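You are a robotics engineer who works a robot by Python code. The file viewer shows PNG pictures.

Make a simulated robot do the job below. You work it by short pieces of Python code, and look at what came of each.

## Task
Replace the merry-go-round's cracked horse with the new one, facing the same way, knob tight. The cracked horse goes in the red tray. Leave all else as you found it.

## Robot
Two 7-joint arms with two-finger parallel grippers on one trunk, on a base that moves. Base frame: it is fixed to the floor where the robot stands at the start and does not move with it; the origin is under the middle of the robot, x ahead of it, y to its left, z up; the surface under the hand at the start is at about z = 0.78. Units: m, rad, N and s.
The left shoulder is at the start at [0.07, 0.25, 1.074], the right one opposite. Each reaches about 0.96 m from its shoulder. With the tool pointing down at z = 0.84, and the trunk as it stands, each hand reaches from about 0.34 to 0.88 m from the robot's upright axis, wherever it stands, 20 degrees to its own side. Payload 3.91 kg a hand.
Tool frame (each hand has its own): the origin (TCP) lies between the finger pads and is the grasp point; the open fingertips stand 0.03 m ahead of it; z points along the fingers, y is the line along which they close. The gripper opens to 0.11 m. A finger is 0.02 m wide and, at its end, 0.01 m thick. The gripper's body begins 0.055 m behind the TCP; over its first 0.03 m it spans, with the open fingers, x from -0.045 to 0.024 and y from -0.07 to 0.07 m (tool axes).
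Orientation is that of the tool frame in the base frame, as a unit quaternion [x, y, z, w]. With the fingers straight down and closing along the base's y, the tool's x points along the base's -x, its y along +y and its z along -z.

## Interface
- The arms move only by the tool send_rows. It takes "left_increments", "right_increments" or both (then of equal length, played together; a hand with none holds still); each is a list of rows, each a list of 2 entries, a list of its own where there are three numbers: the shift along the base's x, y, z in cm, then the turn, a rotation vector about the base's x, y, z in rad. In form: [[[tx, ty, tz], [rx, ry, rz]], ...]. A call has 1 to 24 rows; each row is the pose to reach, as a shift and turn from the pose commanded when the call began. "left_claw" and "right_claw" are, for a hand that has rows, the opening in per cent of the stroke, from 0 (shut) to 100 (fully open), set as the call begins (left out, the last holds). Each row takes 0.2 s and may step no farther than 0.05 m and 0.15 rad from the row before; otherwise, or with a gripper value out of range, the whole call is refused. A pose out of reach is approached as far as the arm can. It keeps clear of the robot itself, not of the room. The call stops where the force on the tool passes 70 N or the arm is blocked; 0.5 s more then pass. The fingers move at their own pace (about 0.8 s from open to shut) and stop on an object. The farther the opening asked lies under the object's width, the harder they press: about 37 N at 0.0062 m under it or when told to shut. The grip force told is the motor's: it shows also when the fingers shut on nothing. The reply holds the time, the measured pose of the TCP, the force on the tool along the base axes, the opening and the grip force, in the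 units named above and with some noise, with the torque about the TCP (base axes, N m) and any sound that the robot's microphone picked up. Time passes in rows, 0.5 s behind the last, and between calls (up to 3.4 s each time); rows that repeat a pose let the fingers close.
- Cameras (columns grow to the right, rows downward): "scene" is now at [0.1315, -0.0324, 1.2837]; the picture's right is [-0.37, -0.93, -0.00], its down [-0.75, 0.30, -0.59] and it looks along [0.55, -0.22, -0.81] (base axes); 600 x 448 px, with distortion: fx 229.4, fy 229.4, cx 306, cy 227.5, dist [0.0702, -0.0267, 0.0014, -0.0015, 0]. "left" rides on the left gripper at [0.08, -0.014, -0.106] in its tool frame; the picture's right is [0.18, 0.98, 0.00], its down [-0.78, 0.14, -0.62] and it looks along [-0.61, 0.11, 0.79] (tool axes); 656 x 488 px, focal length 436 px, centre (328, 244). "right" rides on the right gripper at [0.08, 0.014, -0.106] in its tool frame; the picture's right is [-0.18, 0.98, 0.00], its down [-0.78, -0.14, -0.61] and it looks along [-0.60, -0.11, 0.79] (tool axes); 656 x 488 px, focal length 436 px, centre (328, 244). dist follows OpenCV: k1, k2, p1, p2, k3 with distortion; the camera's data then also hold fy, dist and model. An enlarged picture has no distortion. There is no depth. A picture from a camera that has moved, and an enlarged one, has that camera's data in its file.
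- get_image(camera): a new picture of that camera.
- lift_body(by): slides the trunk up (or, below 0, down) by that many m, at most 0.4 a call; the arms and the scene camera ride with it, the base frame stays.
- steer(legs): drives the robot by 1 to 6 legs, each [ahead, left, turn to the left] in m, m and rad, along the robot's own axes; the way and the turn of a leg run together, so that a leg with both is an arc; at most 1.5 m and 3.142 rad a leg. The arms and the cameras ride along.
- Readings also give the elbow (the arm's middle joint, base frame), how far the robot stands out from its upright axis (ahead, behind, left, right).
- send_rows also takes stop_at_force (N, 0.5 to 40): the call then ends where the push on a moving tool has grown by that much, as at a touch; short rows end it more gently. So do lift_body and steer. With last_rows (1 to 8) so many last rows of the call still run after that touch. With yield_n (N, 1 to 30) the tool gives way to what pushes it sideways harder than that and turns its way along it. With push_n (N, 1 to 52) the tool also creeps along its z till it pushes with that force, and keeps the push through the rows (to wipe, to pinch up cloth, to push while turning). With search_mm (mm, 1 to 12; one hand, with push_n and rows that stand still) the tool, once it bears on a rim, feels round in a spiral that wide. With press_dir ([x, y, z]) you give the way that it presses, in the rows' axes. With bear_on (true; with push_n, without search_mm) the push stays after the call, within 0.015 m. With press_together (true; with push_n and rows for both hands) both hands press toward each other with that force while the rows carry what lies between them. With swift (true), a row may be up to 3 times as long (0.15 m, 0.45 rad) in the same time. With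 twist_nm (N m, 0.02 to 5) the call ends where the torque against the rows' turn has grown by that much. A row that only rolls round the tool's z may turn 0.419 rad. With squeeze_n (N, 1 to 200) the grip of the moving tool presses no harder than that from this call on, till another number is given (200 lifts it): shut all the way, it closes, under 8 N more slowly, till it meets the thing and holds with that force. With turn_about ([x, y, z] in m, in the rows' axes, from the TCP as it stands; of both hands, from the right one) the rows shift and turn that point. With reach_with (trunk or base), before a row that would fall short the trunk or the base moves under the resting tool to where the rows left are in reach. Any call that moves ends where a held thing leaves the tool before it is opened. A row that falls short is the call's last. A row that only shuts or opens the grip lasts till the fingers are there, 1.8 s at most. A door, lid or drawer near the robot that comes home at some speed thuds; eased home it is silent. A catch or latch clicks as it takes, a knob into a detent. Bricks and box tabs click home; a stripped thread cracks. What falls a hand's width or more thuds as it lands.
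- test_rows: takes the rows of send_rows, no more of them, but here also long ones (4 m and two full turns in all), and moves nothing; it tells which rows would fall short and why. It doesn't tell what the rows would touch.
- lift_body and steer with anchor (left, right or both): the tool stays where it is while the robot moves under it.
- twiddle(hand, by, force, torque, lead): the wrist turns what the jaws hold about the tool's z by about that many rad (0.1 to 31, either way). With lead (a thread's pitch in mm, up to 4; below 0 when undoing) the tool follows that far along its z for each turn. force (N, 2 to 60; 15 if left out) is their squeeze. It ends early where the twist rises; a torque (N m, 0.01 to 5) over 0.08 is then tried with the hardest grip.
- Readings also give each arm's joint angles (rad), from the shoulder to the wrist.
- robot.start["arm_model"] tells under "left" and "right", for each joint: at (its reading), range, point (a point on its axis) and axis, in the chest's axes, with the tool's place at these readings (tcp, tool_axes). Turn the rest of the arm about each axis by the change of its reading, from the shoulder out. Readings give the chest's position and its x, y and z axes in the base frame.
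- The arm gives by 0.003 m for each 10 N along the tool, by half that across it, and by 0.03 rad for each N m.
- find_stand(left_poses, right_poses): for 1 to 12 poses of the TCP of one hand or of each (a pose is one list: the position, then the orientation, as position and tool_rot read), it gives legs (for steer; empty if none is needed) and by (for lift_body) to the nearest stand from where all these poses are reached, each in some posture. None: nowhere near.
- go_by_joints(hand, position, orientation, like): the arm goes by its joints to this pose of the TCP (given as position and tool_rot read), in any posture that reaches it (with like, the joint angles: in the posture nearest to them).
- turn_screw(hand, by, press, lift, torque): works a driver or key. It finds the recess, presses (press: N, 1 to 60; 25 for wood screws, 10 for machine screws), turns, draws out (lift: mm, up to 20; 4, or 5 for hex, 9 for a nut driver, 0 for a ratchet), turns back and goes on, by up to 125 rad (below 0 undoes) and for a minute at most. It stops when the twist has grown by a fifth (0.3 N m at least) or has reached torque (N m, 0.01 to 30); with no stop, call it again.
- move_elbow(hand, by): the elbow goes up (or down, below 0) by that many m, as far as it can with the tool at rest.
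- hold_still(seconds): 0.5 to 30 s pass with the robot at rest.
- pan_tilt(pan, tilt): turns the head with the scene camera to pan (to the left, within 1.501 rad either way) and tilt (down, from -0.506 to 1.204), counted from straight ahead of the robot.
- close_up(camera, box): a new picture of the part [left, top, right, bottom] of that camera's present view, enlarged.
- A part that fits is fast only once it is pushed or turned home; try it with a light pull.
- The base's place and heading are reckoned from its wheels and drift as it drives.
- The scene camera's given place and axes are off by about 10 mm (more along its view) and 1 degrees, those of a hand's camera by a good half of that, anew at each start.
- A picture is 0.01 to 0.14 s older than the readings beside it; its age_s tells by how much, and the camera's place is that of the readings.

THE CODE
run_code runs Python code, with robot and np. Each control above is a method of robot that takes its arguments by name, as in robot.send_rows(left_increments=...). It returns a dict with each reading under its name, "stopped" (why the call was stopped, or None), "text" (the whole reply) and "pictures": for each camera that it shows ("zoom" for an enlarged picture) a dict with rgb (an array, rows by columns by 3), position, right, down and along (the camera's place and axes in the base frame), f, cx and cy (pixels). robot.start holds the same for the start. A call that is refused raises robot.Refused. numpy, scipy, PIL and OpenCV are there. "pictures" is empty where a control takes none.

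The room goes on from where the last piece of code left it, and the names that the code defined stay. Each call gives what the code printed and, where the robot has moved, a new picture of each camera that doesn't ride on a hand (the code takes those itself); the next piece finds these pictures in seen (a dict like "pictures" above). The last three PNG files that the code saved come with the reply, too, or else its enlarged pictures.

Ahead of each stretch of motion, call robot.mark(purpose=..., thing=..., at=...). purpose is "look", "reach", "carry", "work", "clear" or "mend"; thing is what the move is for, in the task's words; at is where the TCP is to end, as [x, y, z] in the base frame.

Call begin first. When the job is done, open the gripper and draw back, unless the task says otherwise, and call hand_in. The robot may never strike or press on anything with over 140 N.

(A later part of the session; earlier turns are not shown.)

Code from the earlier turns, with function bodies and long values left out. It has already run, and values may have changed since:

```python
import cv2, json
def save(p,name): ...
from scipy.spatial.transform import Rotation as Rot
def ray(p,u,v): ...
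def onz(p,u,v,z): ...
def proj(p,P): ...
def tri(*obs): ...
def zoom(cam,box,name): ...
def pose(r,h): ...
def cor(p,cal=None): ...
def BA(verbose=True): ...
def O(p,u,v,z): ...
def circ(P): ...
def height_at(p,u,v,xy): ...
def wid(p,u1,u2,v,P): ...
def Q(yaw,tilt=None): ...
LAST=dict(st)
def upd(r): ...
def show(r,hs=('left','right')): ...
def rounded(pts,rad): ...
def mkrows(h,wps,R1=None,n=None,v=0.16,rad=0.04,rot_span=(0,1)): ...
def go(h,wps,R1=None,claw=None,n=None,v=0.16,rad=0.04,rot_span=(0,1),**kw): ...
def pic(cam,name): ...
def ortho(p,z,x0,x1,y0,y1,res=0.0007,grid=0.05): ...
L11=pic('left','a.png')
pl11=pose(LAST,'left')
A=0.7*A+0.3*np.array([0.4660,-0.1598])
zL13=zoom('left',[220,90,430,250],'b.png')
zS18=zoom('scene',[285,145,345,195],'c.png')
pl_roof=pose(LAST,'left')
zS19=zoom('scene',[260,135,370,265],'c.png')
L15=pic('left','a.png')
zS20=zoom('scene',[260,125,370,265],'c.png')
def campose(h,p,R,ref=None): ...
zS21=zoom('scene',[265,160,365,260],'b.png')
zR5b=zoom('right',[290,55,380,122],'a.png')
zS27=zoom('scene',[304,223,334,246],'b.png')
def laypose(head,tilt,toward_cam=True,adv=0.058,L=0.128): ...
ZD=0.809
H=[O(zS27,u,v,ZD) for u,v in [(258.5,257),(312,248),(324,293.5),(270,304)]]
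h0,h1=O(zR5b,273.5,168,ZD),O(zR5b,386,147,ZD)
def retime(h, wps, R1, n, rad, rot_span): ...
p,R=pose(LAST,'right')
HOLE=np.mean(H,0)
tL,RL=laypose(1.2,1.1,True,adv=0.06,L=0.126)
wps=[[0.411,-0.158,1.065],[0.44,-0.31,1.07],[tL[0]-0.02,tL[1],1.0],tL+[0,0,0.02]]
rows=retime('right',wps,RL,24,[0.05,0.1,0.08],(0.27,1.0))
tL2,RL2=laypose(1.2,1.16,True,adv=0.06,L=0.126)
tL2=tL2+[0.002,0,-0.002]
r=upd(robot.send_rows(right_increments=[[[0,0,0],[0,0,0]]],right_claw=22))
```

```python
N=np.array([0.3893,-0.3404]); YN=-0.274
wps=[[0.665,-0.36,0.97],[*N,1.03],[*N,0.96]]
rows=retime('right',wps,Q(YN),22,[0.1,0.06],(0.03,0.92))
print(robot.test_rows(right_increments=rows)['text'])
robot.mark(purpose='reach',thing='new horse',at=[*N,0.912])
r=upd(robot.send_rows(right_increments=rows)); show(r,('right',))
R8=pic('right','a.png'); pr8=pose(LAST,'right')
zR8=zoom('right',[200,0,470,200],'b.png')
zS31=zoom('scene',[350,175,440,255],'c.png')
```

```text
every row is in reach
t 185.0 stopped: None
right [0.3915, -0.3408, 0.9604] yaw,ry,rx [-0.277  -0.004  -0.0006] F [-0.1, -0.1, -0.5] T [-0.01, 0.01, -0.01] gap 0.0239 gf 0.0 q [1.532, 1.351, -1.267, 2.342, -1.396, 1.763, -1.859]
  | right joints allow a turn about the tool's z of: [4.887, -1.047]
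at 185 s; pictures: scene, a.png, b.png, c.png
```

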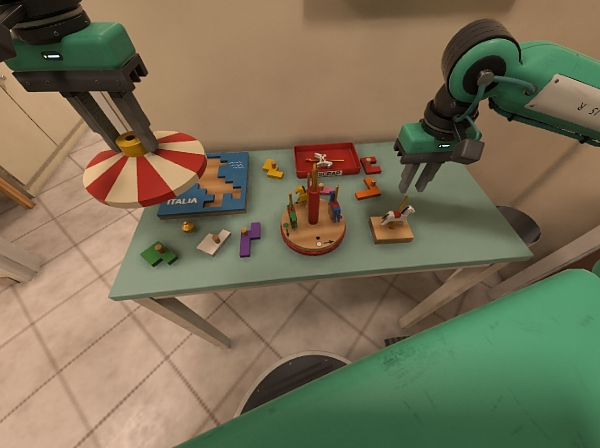

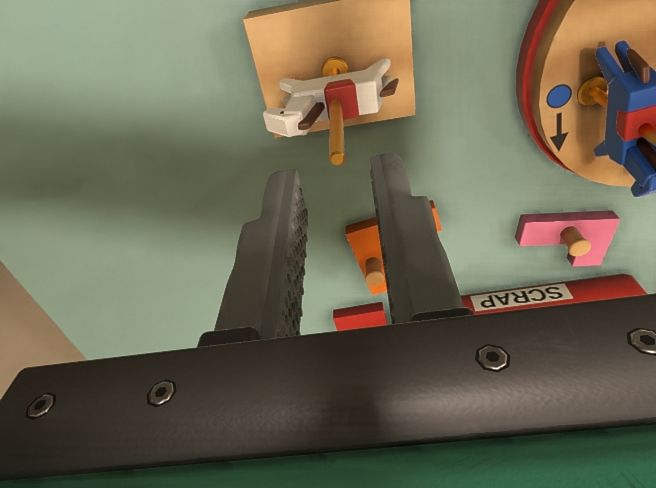

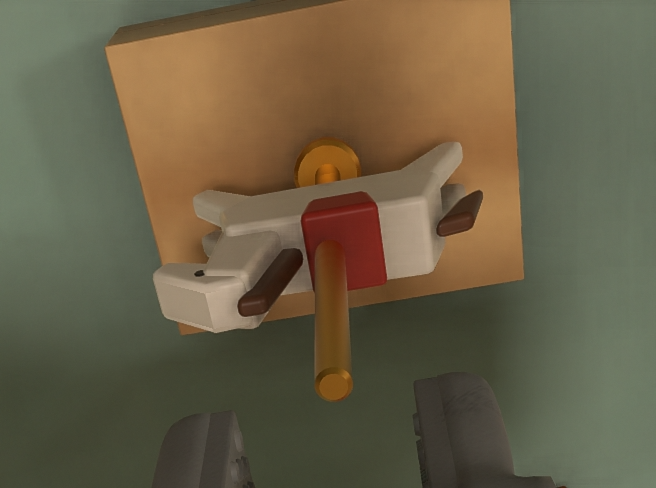

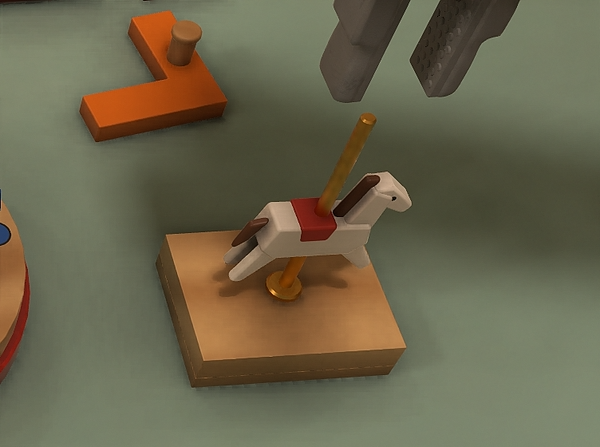

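```python
t_=O(zR8,334,384.5,0.9115); f_=O(zR8,327,175,0.8026); print(t_,f_,tri((cor(zR8),334,384.5),(cor(zS31),368,117.5)))
N=(t_[:2]+N)/2
robot.mark(purpose='reach',thing='new horse',at=[*N,0.912])
r=go('right',[[*N,0.9125]],Q(-0.277),claw=16,n=6)
R9=pic('right','a.png'); pr9=pose(LAST,'right')
zR9=zoom('right',[190,40,490,264],'b.png')
```

```text
[ 0.3897 -0.3401  0.9115] [ 0.3897 -0.3401  0.8026] (array([ 0.3892, -0.3401,  0.912 ]), [0.0003, 0.0003])
t 186.6 stopped: None
right [0.3895, -0.3402, 0.9122] yaw,ry,rx [-0.277  -0.0042  0.0014] F [0.1, 0.1, -0.1] T [-0.02, 0.03, 0.0] gap 0.0177 gf 0.0 q [1.484, 1.37, -1.374, 2.368, -1.51, 1.658, -1.868]
  | right joints allow a turn about the tool's z of: [4.887, -1.047]
at 187 s; pictures: scene, a.png, b.png
```

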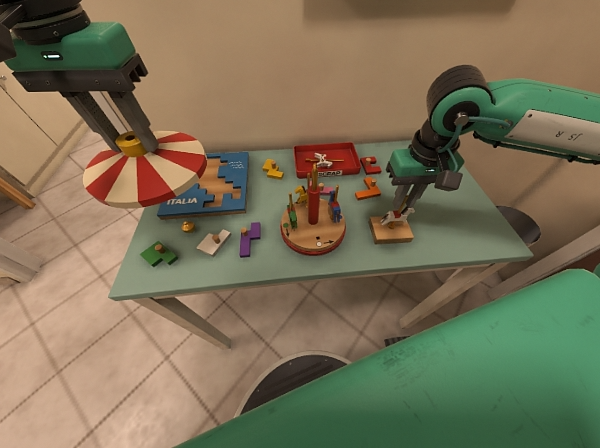

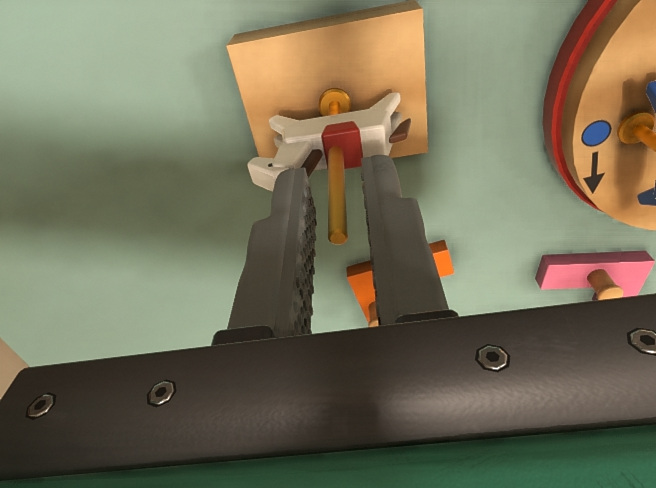

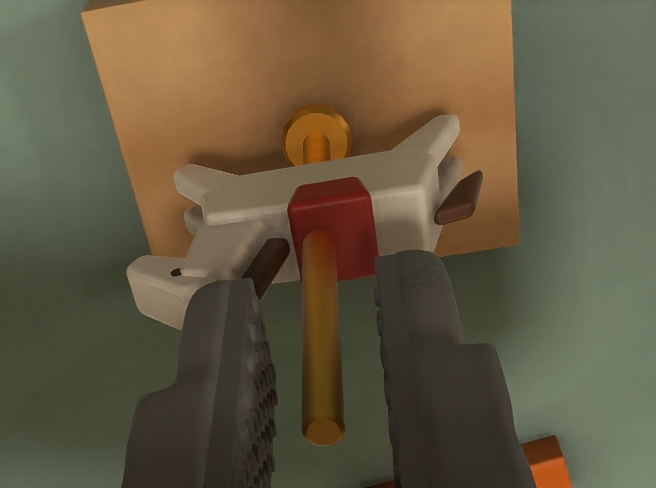

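```python
r=upd(robot.send_rows(right_increments=[[[0,0,0],[0,0,0]]],right_claw=0)); show(r,('right',))
robot.mark(purpose='carry',thing='new horse',at=[*HOLE[:2],0.922])
rows=[[[0,0,z],[0,0,0]] for z in (0.1,0.35,0.7,1.1,1.6,2.1,2.6,2.9)]
r=upd(robot.send_rows(right_increments=rows)); show(r,('right',))
zR10=zoom('right',[190,40,490,264],'b.png'); zS32=zoom('scene',[350,175,440,255],'c.png')
```

```text
t 187.2 stopped: None
right [0.3893, -0.3404, 0.912] yaw,ry,rx [-0.277  -0.0023  0.0017] F [-0.4, -0.3, -0.3] T [-0.02, 0.02, 0.0] gap 0.0049 gf 37.1 q [1.484, 1.372, -1.374, 2.367, -1.508, 1.658, -1.869]
  | right joints allow a turn about the tool's z of: [4.887, -1.047]
t 189.2 stopped: None
right [0.389, -0.3415, 0.9416] yaw,ry,rx [-0.277  -0.0023  0.0017] F [-0.9, -0.4, -0.5] T [0.01, 0.01, -0.01] gap 0.0049 gf 37.8 q [1.527, 1.363, -1.325, 2.358, -1.435, 1.717, -1.862]
  | right joints allow a turn about the tool's z of: [4.887, -1.047]
at 189 s; pictures: scene, b.png, c.png
```

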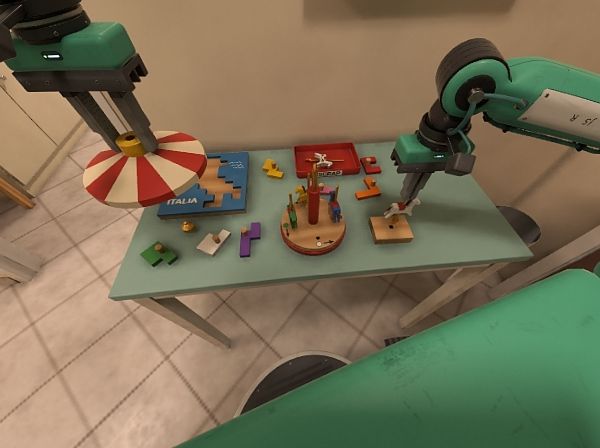

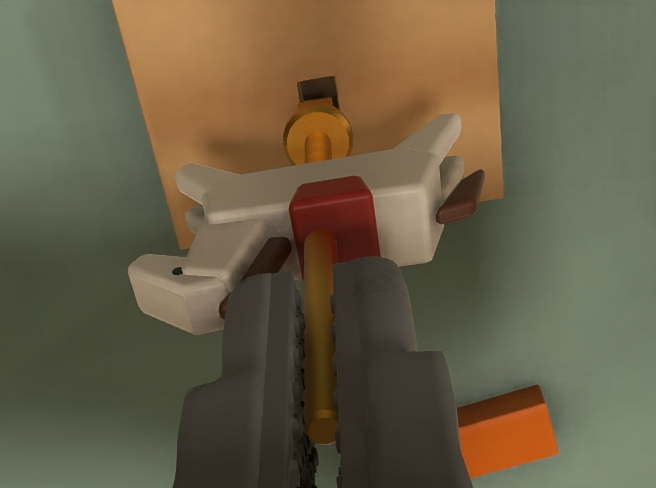

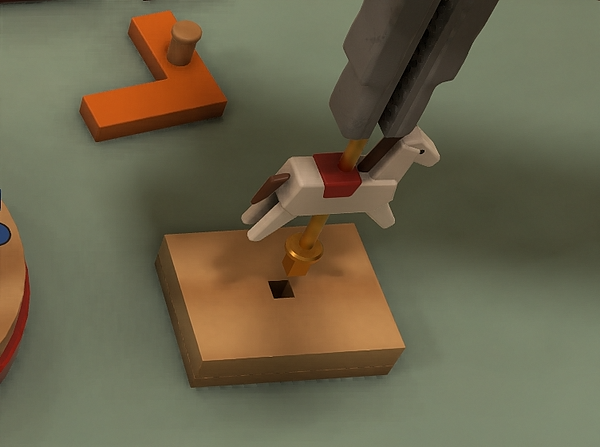

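```python
robot.mark(purpose='carry',thing='new horse',at=[0.4169,-0.1540,0.922])
r=go('right',[[0.387,-0.31,0.962],[0.388,-0.152,0.96],[0.4169,-0.1542,0.952],[0.4169,-0.1542,0.939]],Q(-0.145),rad=[0.02,0.03,0.012],n=16)
pr11=pose(LAST,'right')
zR11=zoom('right',[190,40,490,264],'a.png')
zR11b=zoom('right',[290,55,380,122],'b.png'); zS33=zoom('scene',[304,223,334,246],'c.png')
```

```text
t 192.9 stopped: None
right [0.4174, -0.1527, 0.9397] yaw,ry,rx [-0.1462 -0.0018 -0.0021] F [-1.1, -0.1, -0.1] T [-0.02, 0.01, -0.03] gap 0.0049 gf 37.9 q [1.576, 0.773, -1.382, 2.272, -1.449, 1.717, -1.487]
  | right joints allow a turn about the tool's z of: [4.538, -1.396]
at 193 s; pictures: scene, a.png, b.png, c.png
```

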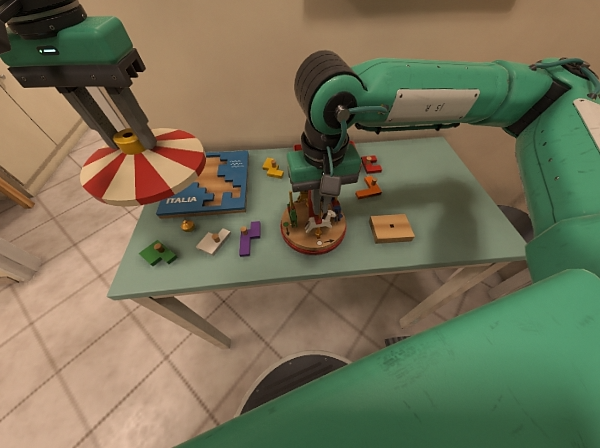

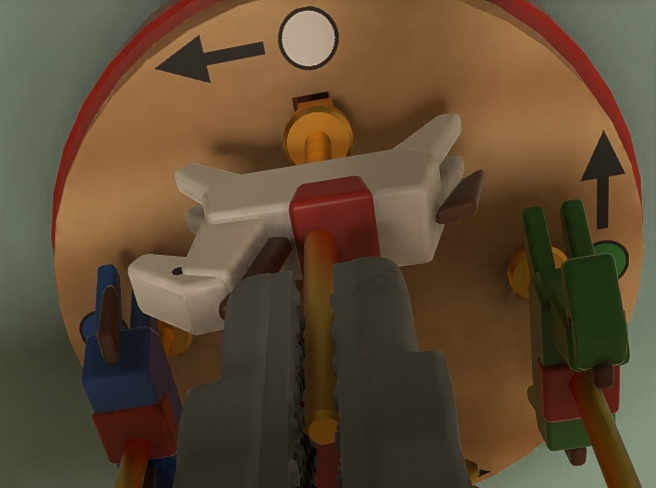

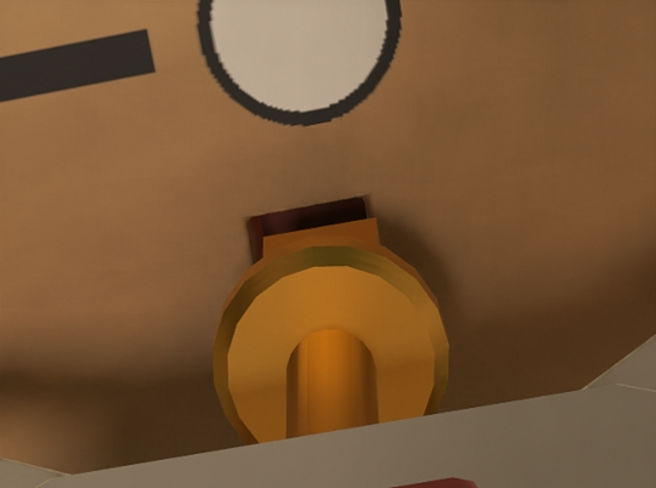

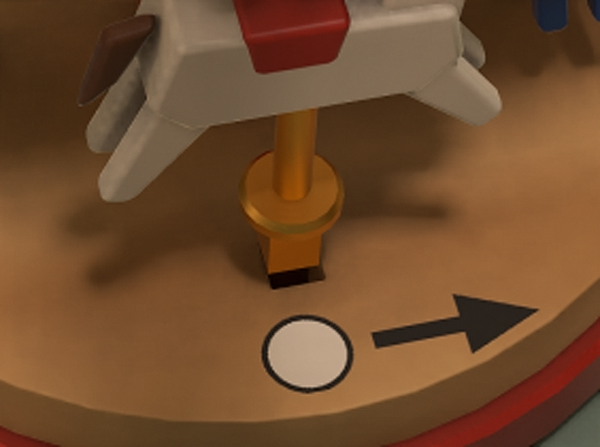

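```python
zt=pr11[0][2]-0.1265
pg=[O(zR11b,263,238,zt),O(zR11b,376,217,zt)]; hl=[O(zR11b,246.5,217,ZD),O(zR11b,366,195,ZD)]
rad_=np.array([np.cos(-0.145),np.sin(-0.145),0])
wp,wh=np.linalg.norm(pg[0]-pg[1]),np.linalg.norm(hl[0]-hl[1])
pc=np.mean(pg,0)+rad_*wp/2; hc=np.mean(hl,0)+rad_*wh/2
d=hc-pc; print(wp,wh,pc,hc,d,[np.arctan2(*(a-b)[[1,0]]) for a,b in (pg,hl)])
print('scene',np.mean([O(zS33,271,290,ZD),O(zS33,326,280,ZD)],0)+rad_*0.0003-np.mean([O(zS33,268,274,zt),O(zS33,319,265,zt)],0))
assert np.linalg.norm(d[:2])<0.003
dx,dy=d[0]*100,d[1]*100
rows=[[[dx*a,dy*a,z],[0,0,0]] for a,z in ((0.8,-0.05),(1,-0.12),(1,-0.22),(1,-0.35),(1,-0.5),(1,-0.7),(1,-0.95),(1,-1.2),(1,-1.45),(1,-1.65),(1,-1.8),(1,-1.92),(1,-2.04),(1,-2.15))]
robot.mark(purpose='work',thing='new horse',at=[*(pr11[0][:2]+d[:2]),0.921])
r=upd(robot.send_rows(right_increments=rows,stop_at_force=4)); show(r,('right',))
zR12=zoom('right',[190,40,490,264],'a.png')
zR12b=zoom('right',[290,55,380,122],'b.png'); zS34=zoom('scene',[304,223,334,246],'c.png')
```

```text
0.008165687308964739 0.008758519491966552 [ 0.4184 -0.1516  0.8132] [ 0.4182 -0.1525  0.809 ] [-0.0002 -0.0009 -0.0042] [np.float64(-1.7167691681557968), np.float64(-1.7192651501109406)]
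scene [-0.0002 -0.0009 -0.0042]
t 195.9 stopped: stopped in row 13 (right hand): the force on the tool changed by as much as was asked; the commanded pose now lies on the row's line, as far along as the tool got
right [0.4175, -0.1524, 0.9226] yaw,ry,rx [-0.1462  0.0001 -0.002 ] F [0.5, -0.7, -0.5] T [-0.06, -0.05, 0.02] gap 0.0049 gf 36.9 q [1.543, 0.778, -1.4, 2.281, -1.491, 1.7, -1.491]
  | right joints allow a turn about the tool's z of: [4.538, -1.396]
  | stopped in row 13 (right hand): the force on the tool changed by as much as was asked; the commanded pose now lies on the row's line, as far along as the tool got
at 196 s; pictures: scene, a.png, b.png, c.png
```

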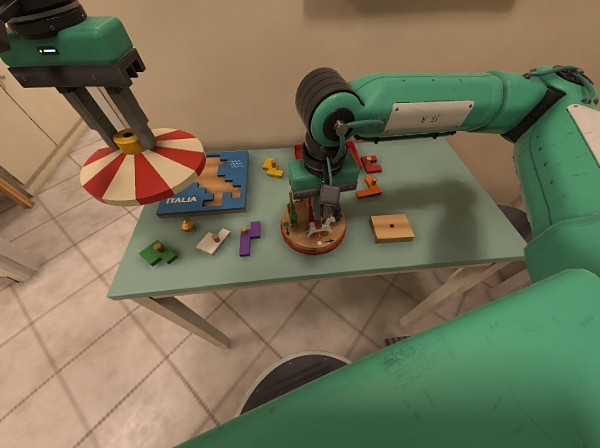

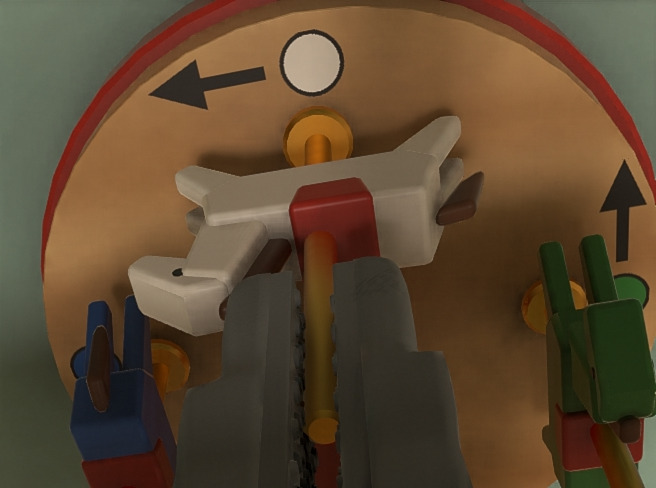

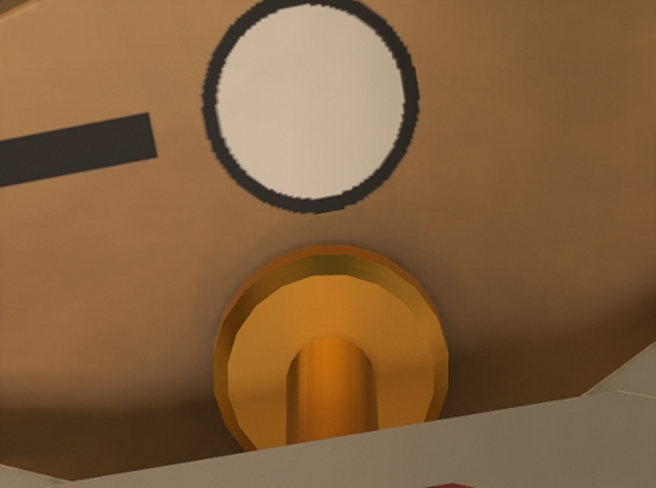

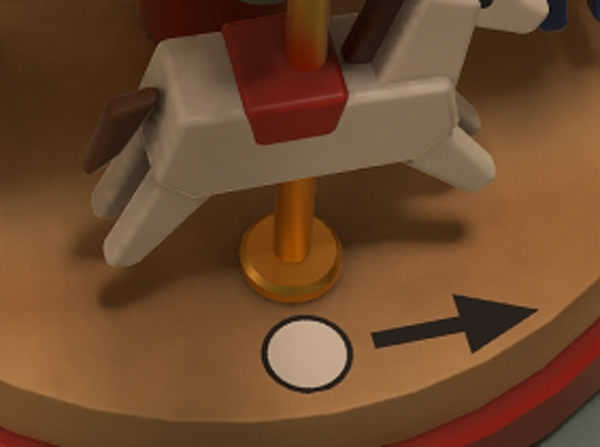

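```python
RP=[0.385,-0.43,1.03]
robot.mark(purpose='clear',thing='new horse',at=RP)
r=upd(robot.send_rows(right_increments=[[[0,0,0],[0,0,0]]],right_claw=24))
p,_=pose(LAST,'right')
r=go('right',[[p[0]-0.002,p[1],1.0],RP],Q(-0.05),rad=0.035,n=15)
zS35=zoom('scene',[265,160,365,260],'a.png'); zS36=zoom('scene',[285,145,345,195],'b.png')
print(O(zS18,294,167,0.988),O(zS21,300,18,0.988))
```

```text
t 201.0 stopped: None
right [0.3858, -0.4322, 1.0288] yaw,ry,rx [-0.05    0.004   0.0001] F [1.1, -0.7, 0.1] T [0.0, -0.01, 0.01] gap 0.0268 gf 0.1 q [1.59, 1.499, -1.127, 2.185, -1.29, 1.944, -2.351]
  | right joints allow a turn about the tool's z of: [5.236, -0.524]
[ 0.4679 -0.1604  0.988 ] [ 0.468  -0.1606  0.988 ]
at 201 s; pictures: scene, a.png, b.png
```

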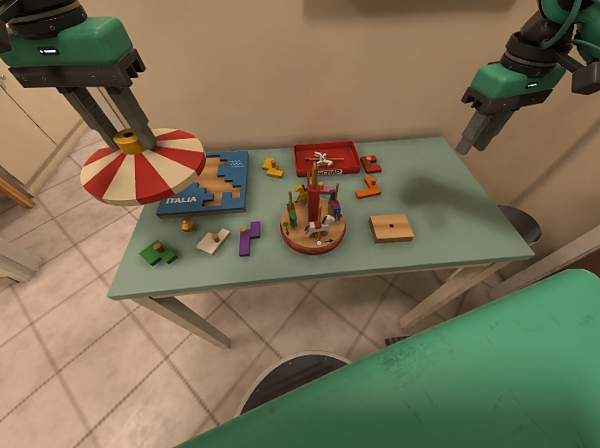

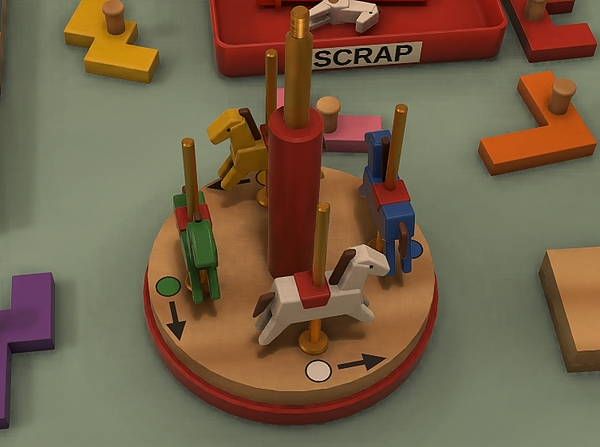

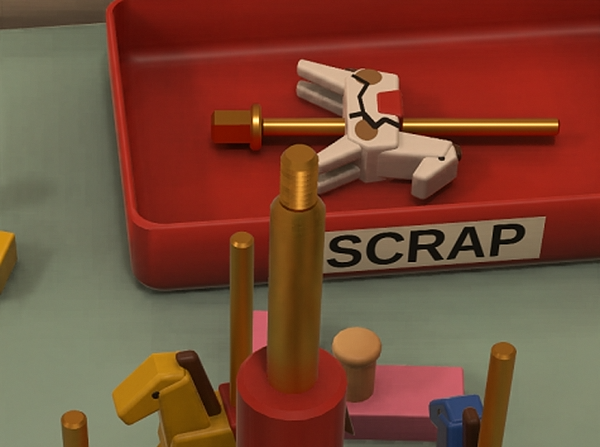

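```python
print(LAST['robot x, y, heading'],LAST['chest position'],LAST['chest axes'],LAST['left_position'])
print('stud',O(zS36,299,153,0.988),O(zS35,300.5,11,0.988),'before',O(zS18,294,167,0.988))
print('pink',O(zS35,328,105,0.809),O(zS21,328,110,0.809))
print('dot',O(zS35,318,370.5,0.809),O(zS21,318,375,0.809))
L17=pic('left','a.png')
def shift(a,b,box):
    x0,y0,x1,y1=box; A_=cv2.cvtColor(a,cv2.COLOR_RGB2GRAY).astype(np.float32);B_=cv2.cvtColor(b,cv2.COLOR_RGB2GRAY).astype(np.float32)
    m=15; res=cv2.matchTemplate(B_[max(0,y0-m):y1+m,max(0,x0-m):x1+m],A_[y0:y1,x0:x1],cv2.TM_CCOEFF_NORMED); _,s,_,(j,i)=cv2.minMaxLoc(res)
    return j+max(0,x0-m)-x0,i+max(0,y0-m)-y0,round(s,2)
print(shift(L15['rgb'],L17['rgb'],(285,180,360,250)),shift(L15['rgb'],L17['rgb'],(200,20,450,140)))
```

```text
[-0.0004, 0.0004, -0.002] [0.0037, -0.0007, 1.0703] [[1.0, 0.0, -0.0031], [0.0, 1.0, 0.0011], [0.0031, -0.0011, 1.0]] [0.4996, 0.1016, 1.0937]
stud [ 0.4683 -0.1605  0.988 ] [ 0.4676 -0.1606  0.988 ] before [ 0.4679 -0.1604  0.988 ]
pink [ 0.5807 -0.2305  0.809 ] [ 0.5803 -0.2304  0.809 ]
dot [ 0.4008 -0.1492  0.809 ] [ 0.4005 -0.1492  0.809 ]
(0, 0, 0.94) (-1, 0, 0.81)
at 201 s; pictures: a.png
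```

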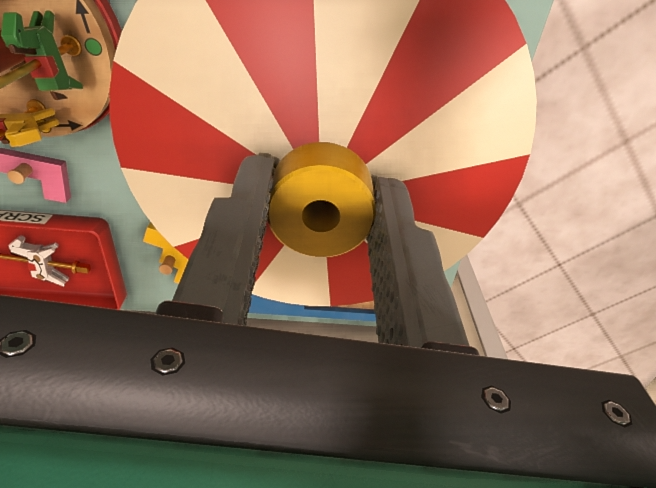

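```python
T=np.array([0.4675,-0.1610])
robot.mark(purpose='carry',thing='roof',at=[*T,0.9915])
r=go('left',[[*T,1.093],[*T,1.063]],Q(-0.348),rad=0.025,n=15)
p,R=pose(LAST,'left')
zS37=zoom('scene',[260,110,370,260],'a.png')
d=(T-p[:2])*100; print(d)
rv=(Q(-0.348)*R.inv()).as_rotvec()
dz=(0.9885-p[2])*100
zs=np.r_[-0.1,-0.3,-0.55,-0.85,-1.2,-1.55,-1.9,-2.25,-2.6,np.linspace(-3.05,dz+0.7,9),dz+0.4,dz+0.2,dz]
rows=[[[float(d[0]),float(d[1]),float(z)],[0,0,float(rv[2])]] for z in zs]
r=upd(robot.send_rows(left_increments=rows,stop_at_force=4)); show(r,('left',))
zL18=zoom('left',[220,110,430,270],'b.png'); zS38=zoom('scene',[260,135,370,265],'c.png')
```

```text
t 204.4 stopped: None
left [0.4696, -0.1599, 1.0628] yaw,ry,rx [-0.3477 -0.0016 -0.0023] F [0.0, 1.0, -0.4] T [0.0, 0.0, -0.01] gap 0.0343 gf 36.4 q [1.943, -0.049, -1.497, 1.48, 1.932, -1.651, 1.208]
  | left joints allow a turn about the tool's z of: [4.189, -2.269]
[-0.21 -0.11]
t 207.0 stopped: stopped in row 10 (left hand): the force on the tool changed by as much as was asked; the commanded pose now lies on the row's line, as far along as the tool got
left [0.4666, -0.1605, 1.0427] yaw,ry,rx [-0.3477 -0.0053  0.0072] F [0.0, 1.2, -0.9] T [0.06, -0.03, 0.01] gap 0.0343 gf 36.2 q [1.916, -0.052, -1.515, 1.504, 1.904, -1.63, 1.227]
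  | left joints allow a turn about the tool's z of: [4.189, -2.269]
  | stopped in row 10 (left hand): the force on the tool changed by as much as was asked; the commanded pose now lies on the row's line, as far along as the tool got
at 207 s; pictures: scene, a.png, b.png, c.png
```

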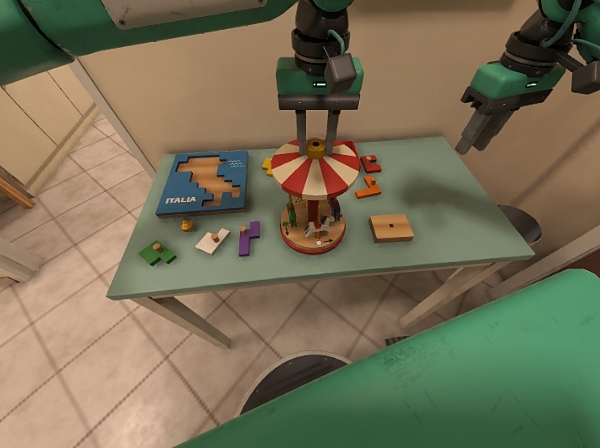

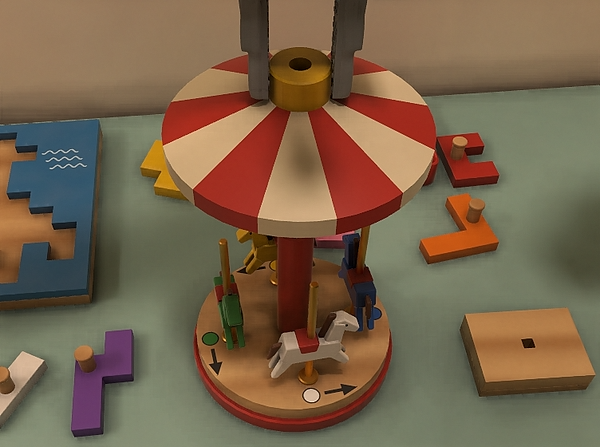

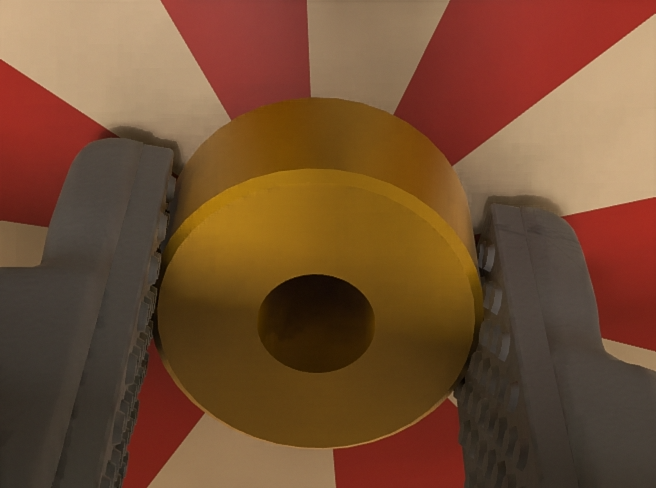

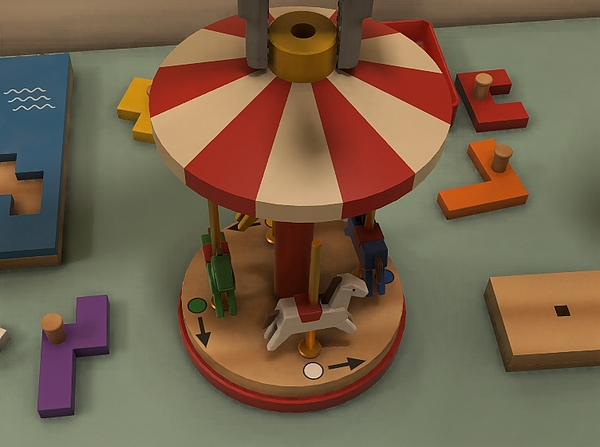

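```python
p,R=pose(LAST,'left')
print('hole now',p+R.apply([0,0,0.068]),'then',pl_roof[0]+pl_roof[1].apply([0,0,0.068]))
zS39=zoom('scene',[270,130,365,200],'a.png'); zS40=zoom('scene',[285,190,355,252],'b.png')
save(zS19,'c.png')
```

```text
hole now [ 0.467  -0.16    0.9747] then [ 0.4671 -0.161   0.9235]
at 207 s; pictures: a.png, b.png, c.png
```

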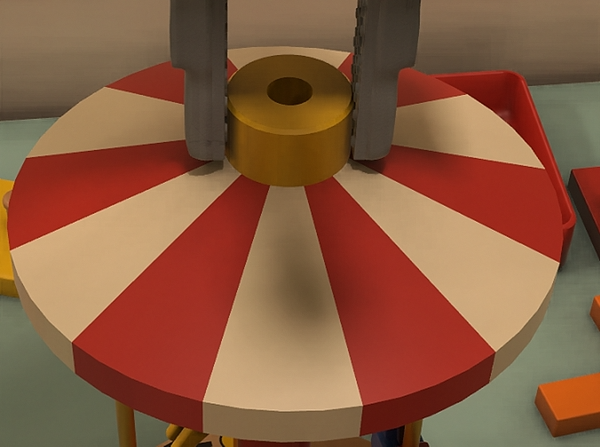

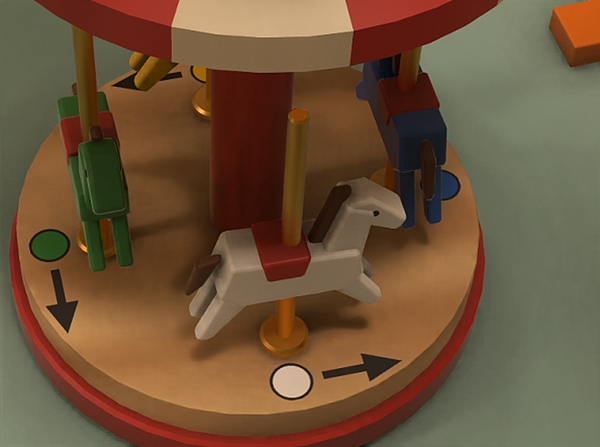

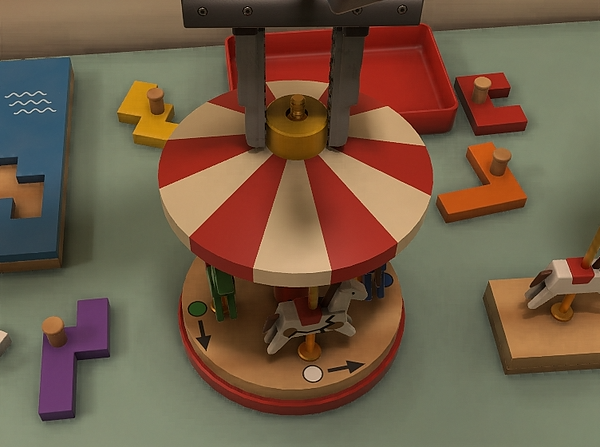

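```python
dz=p[2]-pl_roof[0][2]
print('collar hole now',O(zS39,289.5,91,0.976+dz),'then',O(zS18,293,208.5,0.976),O(zS20,297,95,0.976+0.0312))
print('rim now',[O(zS39,u,v,0.9362+dz) for u,v in[(203.5,402),(361,406)]],'then',[O(zS19,u,v,0.9362) for u,v in[(253,269),(330.5,271)]])
print('dot',O(zS40,291.5,381.5,0.809),O(zS19,313,373.5,0.809),'wtop',O(zS40,298.5,115.5,0.921),O(zS35,324,206,0.921))
```

```text
collar hole now [ 0.4657 -0.1609  1.0272] then [ 0.4689 -0.1609  0.976 ] [ 0.4681 -0.1596  1.0072]
rim now [array([ 0.4009, -0.1115,  0.9874]), array([ 0.3848, -0.1498,  0.9874])] then [array([ 0.4036, -0.1101,  0.9362]), array([ 0.3874, -0.1488,  0.9362])]
dot [ 0.4004 -0.1492  0.809 ] [ 0.4006 -0.1496  0.809 ] wtop [ 0.4172 -0.1532  0.921 ] [ 0.4171 -0.1537  0.921 ]
at 207 s; pictures: none, as the robot has not moved
```

```python
def cross_pt(pairs):
    A_=[];b_=[]
    for a,b in pairs:
        a=np.array(a,float);b=np.array(b,float);n=np.array([-(b-a)[1],(b-a)[0]]);n/=np.linalg.norm(n);A_.append(n);b_.append(n@a)
    s=np.linalg.lstsq(np.array(A_),np.array(b_),rcond=None)[0]; return s,(np.array(A_)@s-b_).round(1)
c1,e=cross_pt([((203.5,402),(353,52)),((495.5,351),(104,87)),((563,263),(25,157)),((549,171),(10,250)),((468,94),(72,342))]); print(c1,e)
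c0,e=cross_pt([((397,243),(207,102)),((432,195),(168,139)),((422,143),(159,190)),((382,104),(189,239))]); print(c0,e)
print('roof centre now',O(zS39,*c1,0.9874),'stud top',O(zS36,299,153,0.988),'step',O(zS36,297.5,204,0.975))
print('roof centre seated',O(zS19,*c0,0.9362),'column top',O(zS36,292,380,0.9237),O(zS21,296,129,0.9237))
print('tray corner',O(zS39,520,74,0.81),O(zS38,430,21,0.81),O(zS19,430,25,0.81))
```

```text
[285.5674 208.9591] [-0.4  0.4 -0.6  0.6 -0.6]
[293.4071 165.8947] [ 0.2 -0.3  0.1  0.1]
roof centre now [ 0.4655 -0.1609  0.9874] stud top [ 0.4683 -0.1605  0.988 ] step [ 0.4678 -0.1604  0.975 ]
roof centre seated [ 0.4695 -0.1597  0.9362] column top [ 0.467  -0.1602  0.9237] [ 0.4669 -0.1601  0.9237]
tray corner [ 0.7232 -0.4025  0.81  ] [ 0.7235 -0.404   0.81  ] [ 0.7228 -0.4047  0.81  ]
at 207 s; pictures: none, as the robot has not moved
```

```python
robot.mark(purpose='work',thing='roof',at=[*T,0.9915])
r=upd(robot.send_rows(left_increments=[[[0,0,0],[0,0,0]]]*2,push_n=6,search_mm=3)); show(r,('left',))
zL19=zoom('left',[220,110,430,270],'b.png'); zS41=zoom('scene',[260,135,370,265],'c.png')
```

```text
t 231.3 stopped: None
left [0.4676, -0.1614, 0.9917] yaw,ry,rx [-0.354  -0.0023  0.0016] F [3.0, 2.5, 2.6] T [0.03, 0.03, 0.0] gap 0.0343 gf 36.4 q [1.829, -0.047, -1.543, 1.55, 1.822, -1.59, 1.251]
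  | left joints allow a turn about the tool's z of: [4.189, -2.094]
  | the left tool went since the first touch: [0.0, 0.0, 0.0003]
at 231 s; pictures: scene, b.png, c.png
```

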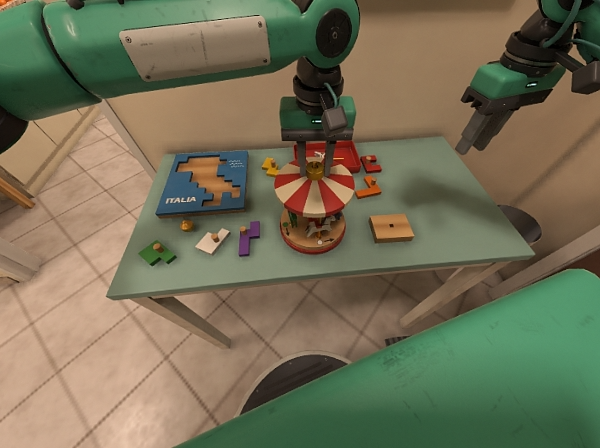

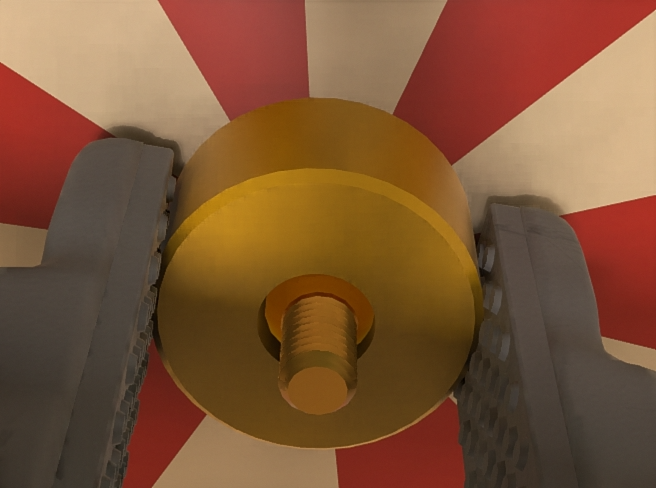

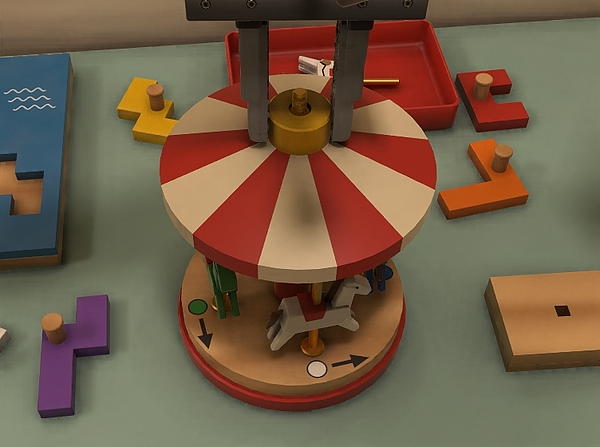

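```python
KB=O(L11,323,212,0.8092); print(KB,pl11[0])
robot.mark(purpose='clear',thing='roof',at=[*T,1.03])
r=upd(robot.send_rows(left_increments=[[[0,0,0.1],[0,0,0]]],left_claw=42))
pl20=pose(LAST,'left'); zL20=zoom('left',[220,110,430,270],'a.png'); zS42=zoom('scene',[285,145,345,195],'c.png')
robot.mark(purpose='reach',thing='knob',at=[KB[0],KB[1],0.815])
p,_=pose(LAST,'left')
r=go('left',[[p[0],p[1],1.055],[0.54,0.04,1.04],[KB[0],KB[1],0.93],[KB[0],KB[1],0.845]],Q(-0.3),rad=[0.03,0.1,0.07],n=22)
L21=pic('left','b.png'); pl21=pose(LAST,'left'); zL21=zoom('left',[240,90,410,216],'b.png')
```

```text
[0.5749 0.1383 0.8092] [0.5769 0.1352 0.8223]
t 236.7 stopped: None
left [0.5734, 0.1389, 0.8455] yaw,ry,rx [-0.2931  0.0003 -0.002 ] F [0.1, -0.1, 0.4] T [-0.01, 0.0, 0.01] gap 0.0463 gf 0.1 q [1.578, 0.632, -1.667, 1.789, 1.557, -1.477, 0.864]
  | left joints allow a turn about the tool's z of: [3.84, -2.094]
at 237 s; pictures: scene, a.png, c.png, b.png
```

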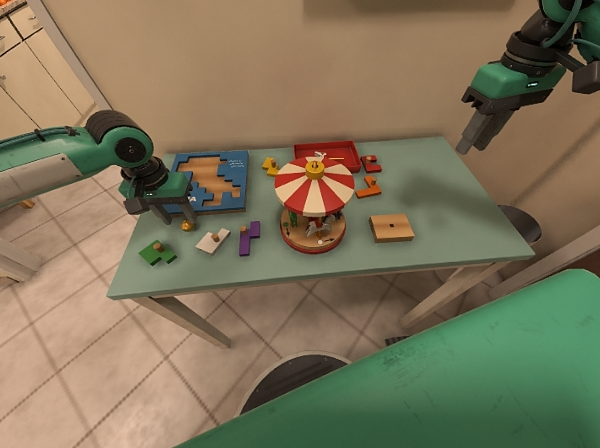

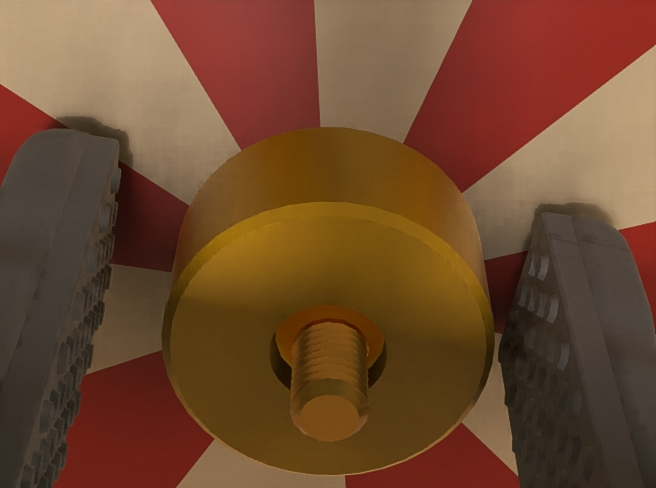

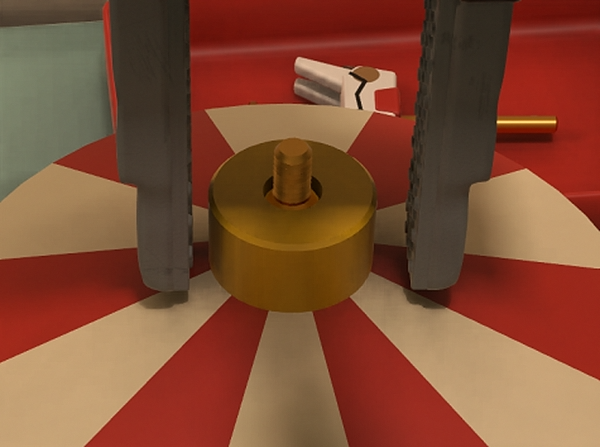

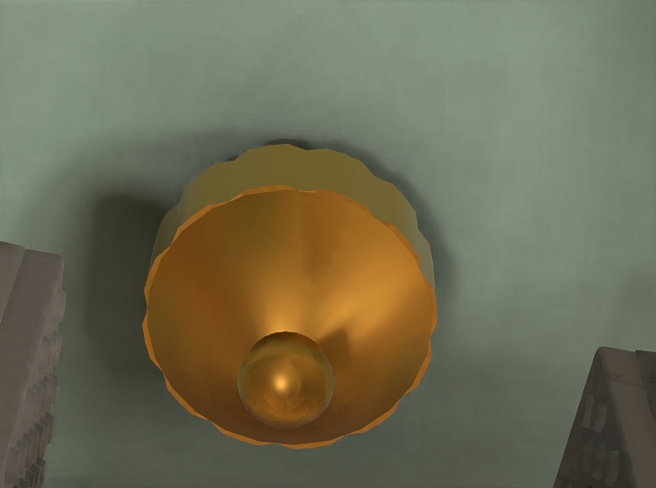

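```python
kp=[(143,325),(185,219),(277,184),(390,222),(437,320),(414,392),(300,448),(185,416)]
for z in (0.795,0.797,0.799): print(z,circ([O(zL21,u,v,z) for u,v in kp])[:2])
print(O(zL21,285.5,379.5,0.8092), tri((cor(zL21),285.5,379.5),(cor(L11),323,212)))
KB2=(O(zL21,285.5,379.5,0.8092)+KB)/2
r=go('left',[[KB2[0],KB2[1],0.8155]],Q(-0.3),n=5,claw=36)
pl22=pose(LAST,'left'); zL22=zoom('left',[235,135,405,261],'b.png')
print('axis at ball',proj(cor(zL22),pl22[0]+pl22[1].apply([0,0,pl22[0][2]-0.8092])))
```

```text
0.795 (array([0.5771, 0.1367]), np.float64(0.015059676760818213))
0.797 (array([0.5761, 0.1369]), np.float64(0.01486215430625593))
0.799 (array([0.575 , 0.1371]), np.float64(0.014664631851700404))
[0.5754 0.1371 0.8092] (array([0.5734, 0.1379, 0.812 ]), [0.0006, 0.0006])
t 238.0 stopped: None
left [0.5774, 0.1391, 0.8141] yaw,ry,rx [-0.2991  0.002   0.0003] F [0.3, 0.1, 0.1] T [0.01, 0.01, -0.01] gap 0.0395 gf 0.1 q [1.532, 0.621, -1.684, 1.768, 1.513, -1.443, 0.852]
  | left joints allow a turn about the tool's z of: [3.84, -2.094]
axis at ball [340.2499 402.9451]
at 238 s; pictures: scene, b.png
```

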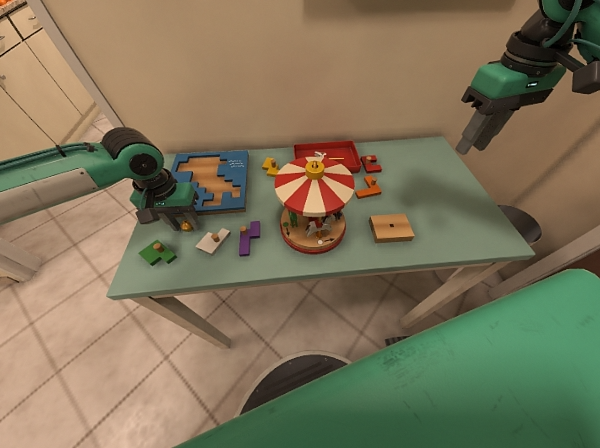

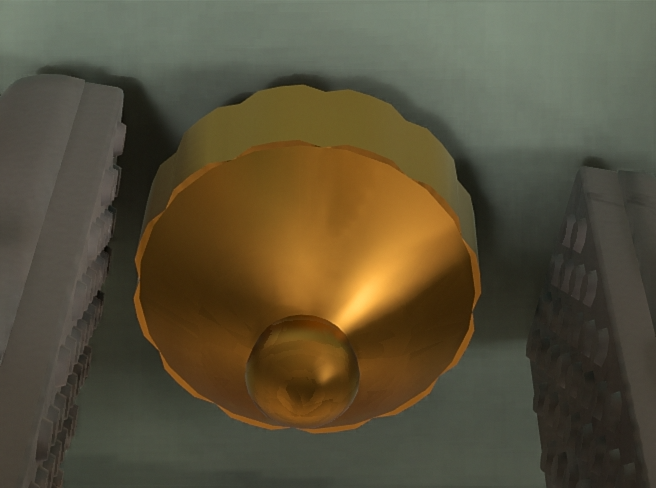

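```python
kp=[(134,262),(176,184),(300,140),(428,180),(480,290),(440,389),(326,433),(200,405)]
for z in (0.795,0.797,0.799): print(z,circ([O(zL22,u,v,z) for u,v in kp])[:2])
b=O(zL22,302,371,0.8092); print(b, tri((cor(zL21),285.5,379.5),(cor(zL22),302,371)))
d=(b[:2]-pl22[0][:2])*100*0.9; print(d)
r=upd(robot.send_rows(left_increments=[[[d[0],d[1],0.05],[0,0,0]]]*4,left_claw=0,squeeze_n=30)); show(r,('left',))
pl23=pose(LAST,'left'); zL23=zoom('left',[235,135,405,261],'b.png')
print('axis at ball',proj(cor(zL23),pl23[0]+pl23[1].apply([0,0,pl23[0][2]-0.8092])))
```

```text
0.795 (array([0.5762, 0.1361]), np.float64(0.01503788348131786))
0.797 (array([0.5749, 0.1364]), np.float64(0.014790507794535918))
0.799 (array([0.5736, 0.1366]), np.float64(0.014543132107752706))
[0.574  0.1365 0.8092] (array([0.5807, 0.1357, 0.7998]), [0.0004, 0.0004])
[-0.3082 -0.2314]
t 239.0 stopped: None
left [0.5742, 0.1358, 0.8156] yaw,ry,rx [-0.301  -0.002  -0.0003] F [0.0, 1.1, -0.6] T [0.02, 0.02, -0.02] gap 0.0281 gf 29.5 q [1.532, 0.62, -1.682, 1.778, 1.51, -1.443, 0.864]
  | left joints allow a turn about the tool's z of: [3.84, -2.094]
axis at ball [328.7896 378.4742]
at 239 s; pictures: scene, b.png
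```

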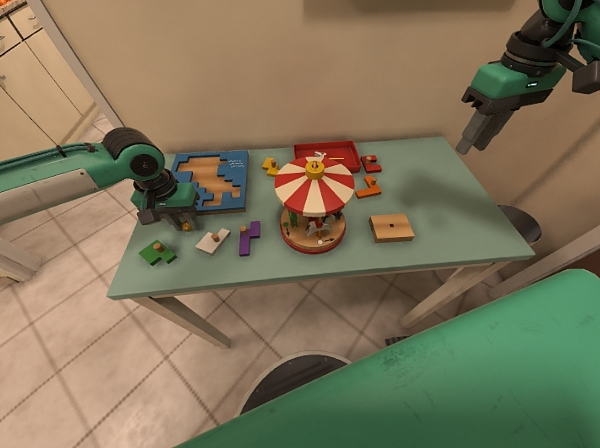

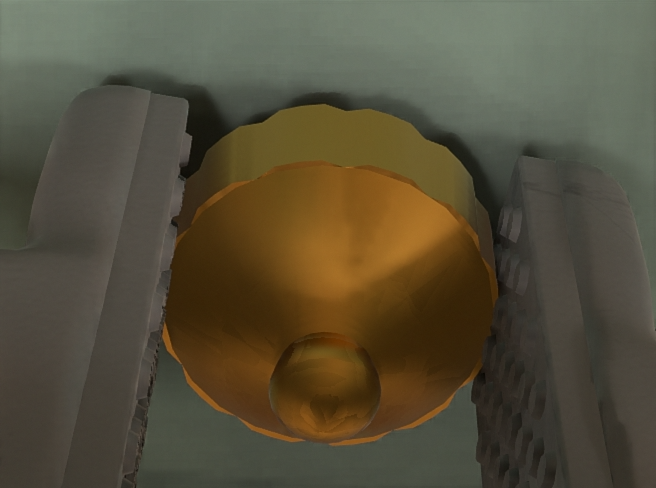

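```python
s1=O(zL20,330,417,0.988); s2=O(zS42,293,147,0.988); print(s1,s2,'before',O(zL13,314,449,0.988),O(zS18,294,167,0.988))
ST=(s1[:2]+s2[:2])/2
robot.mark(purpose='carry',thing='knob',at=[*ST,1.018])
p,_=pose(LAST,'left')
r=go('left',[[p[0],p[1],0.93],[0.54,0.04,1.055],[*ST,1.062],[*ST,1.036]],Q(-0.35),rad=[0.07,0.1,0.03],n=24)
pl24=pose(LAST,'left'); zL24=zoom('left',[220,80,430,260],'a.png'); zS43=zoom('scene',[295,138,335,183],'b.png')
```

```text
[ 0.4682 -0.1595  0.988 ] [ 0.4692 -0.1606  0.988 ] before [ 0.4684 -0.1598  0.988 ] [ 0.4679 -0.1604  0.988 ]
t 244.1 stopped: None
left [0.4681, -0.1592, 1.0353] yaw,ry,rx [-0.3497 -0.0003  0.002 ] F [-0.3, 0.4, -1.0] T [0.0, -0.04, 0.02] gap 0.0277 gf 28.5 q [1.88, -0.047, -1.492, 1.51, 1.873, -1.649, 1.23]
  | left joints allow a turn about the tool's z of: [4.189, -2.269]
at 244 s; pictures: scene, a.png, b.png
```

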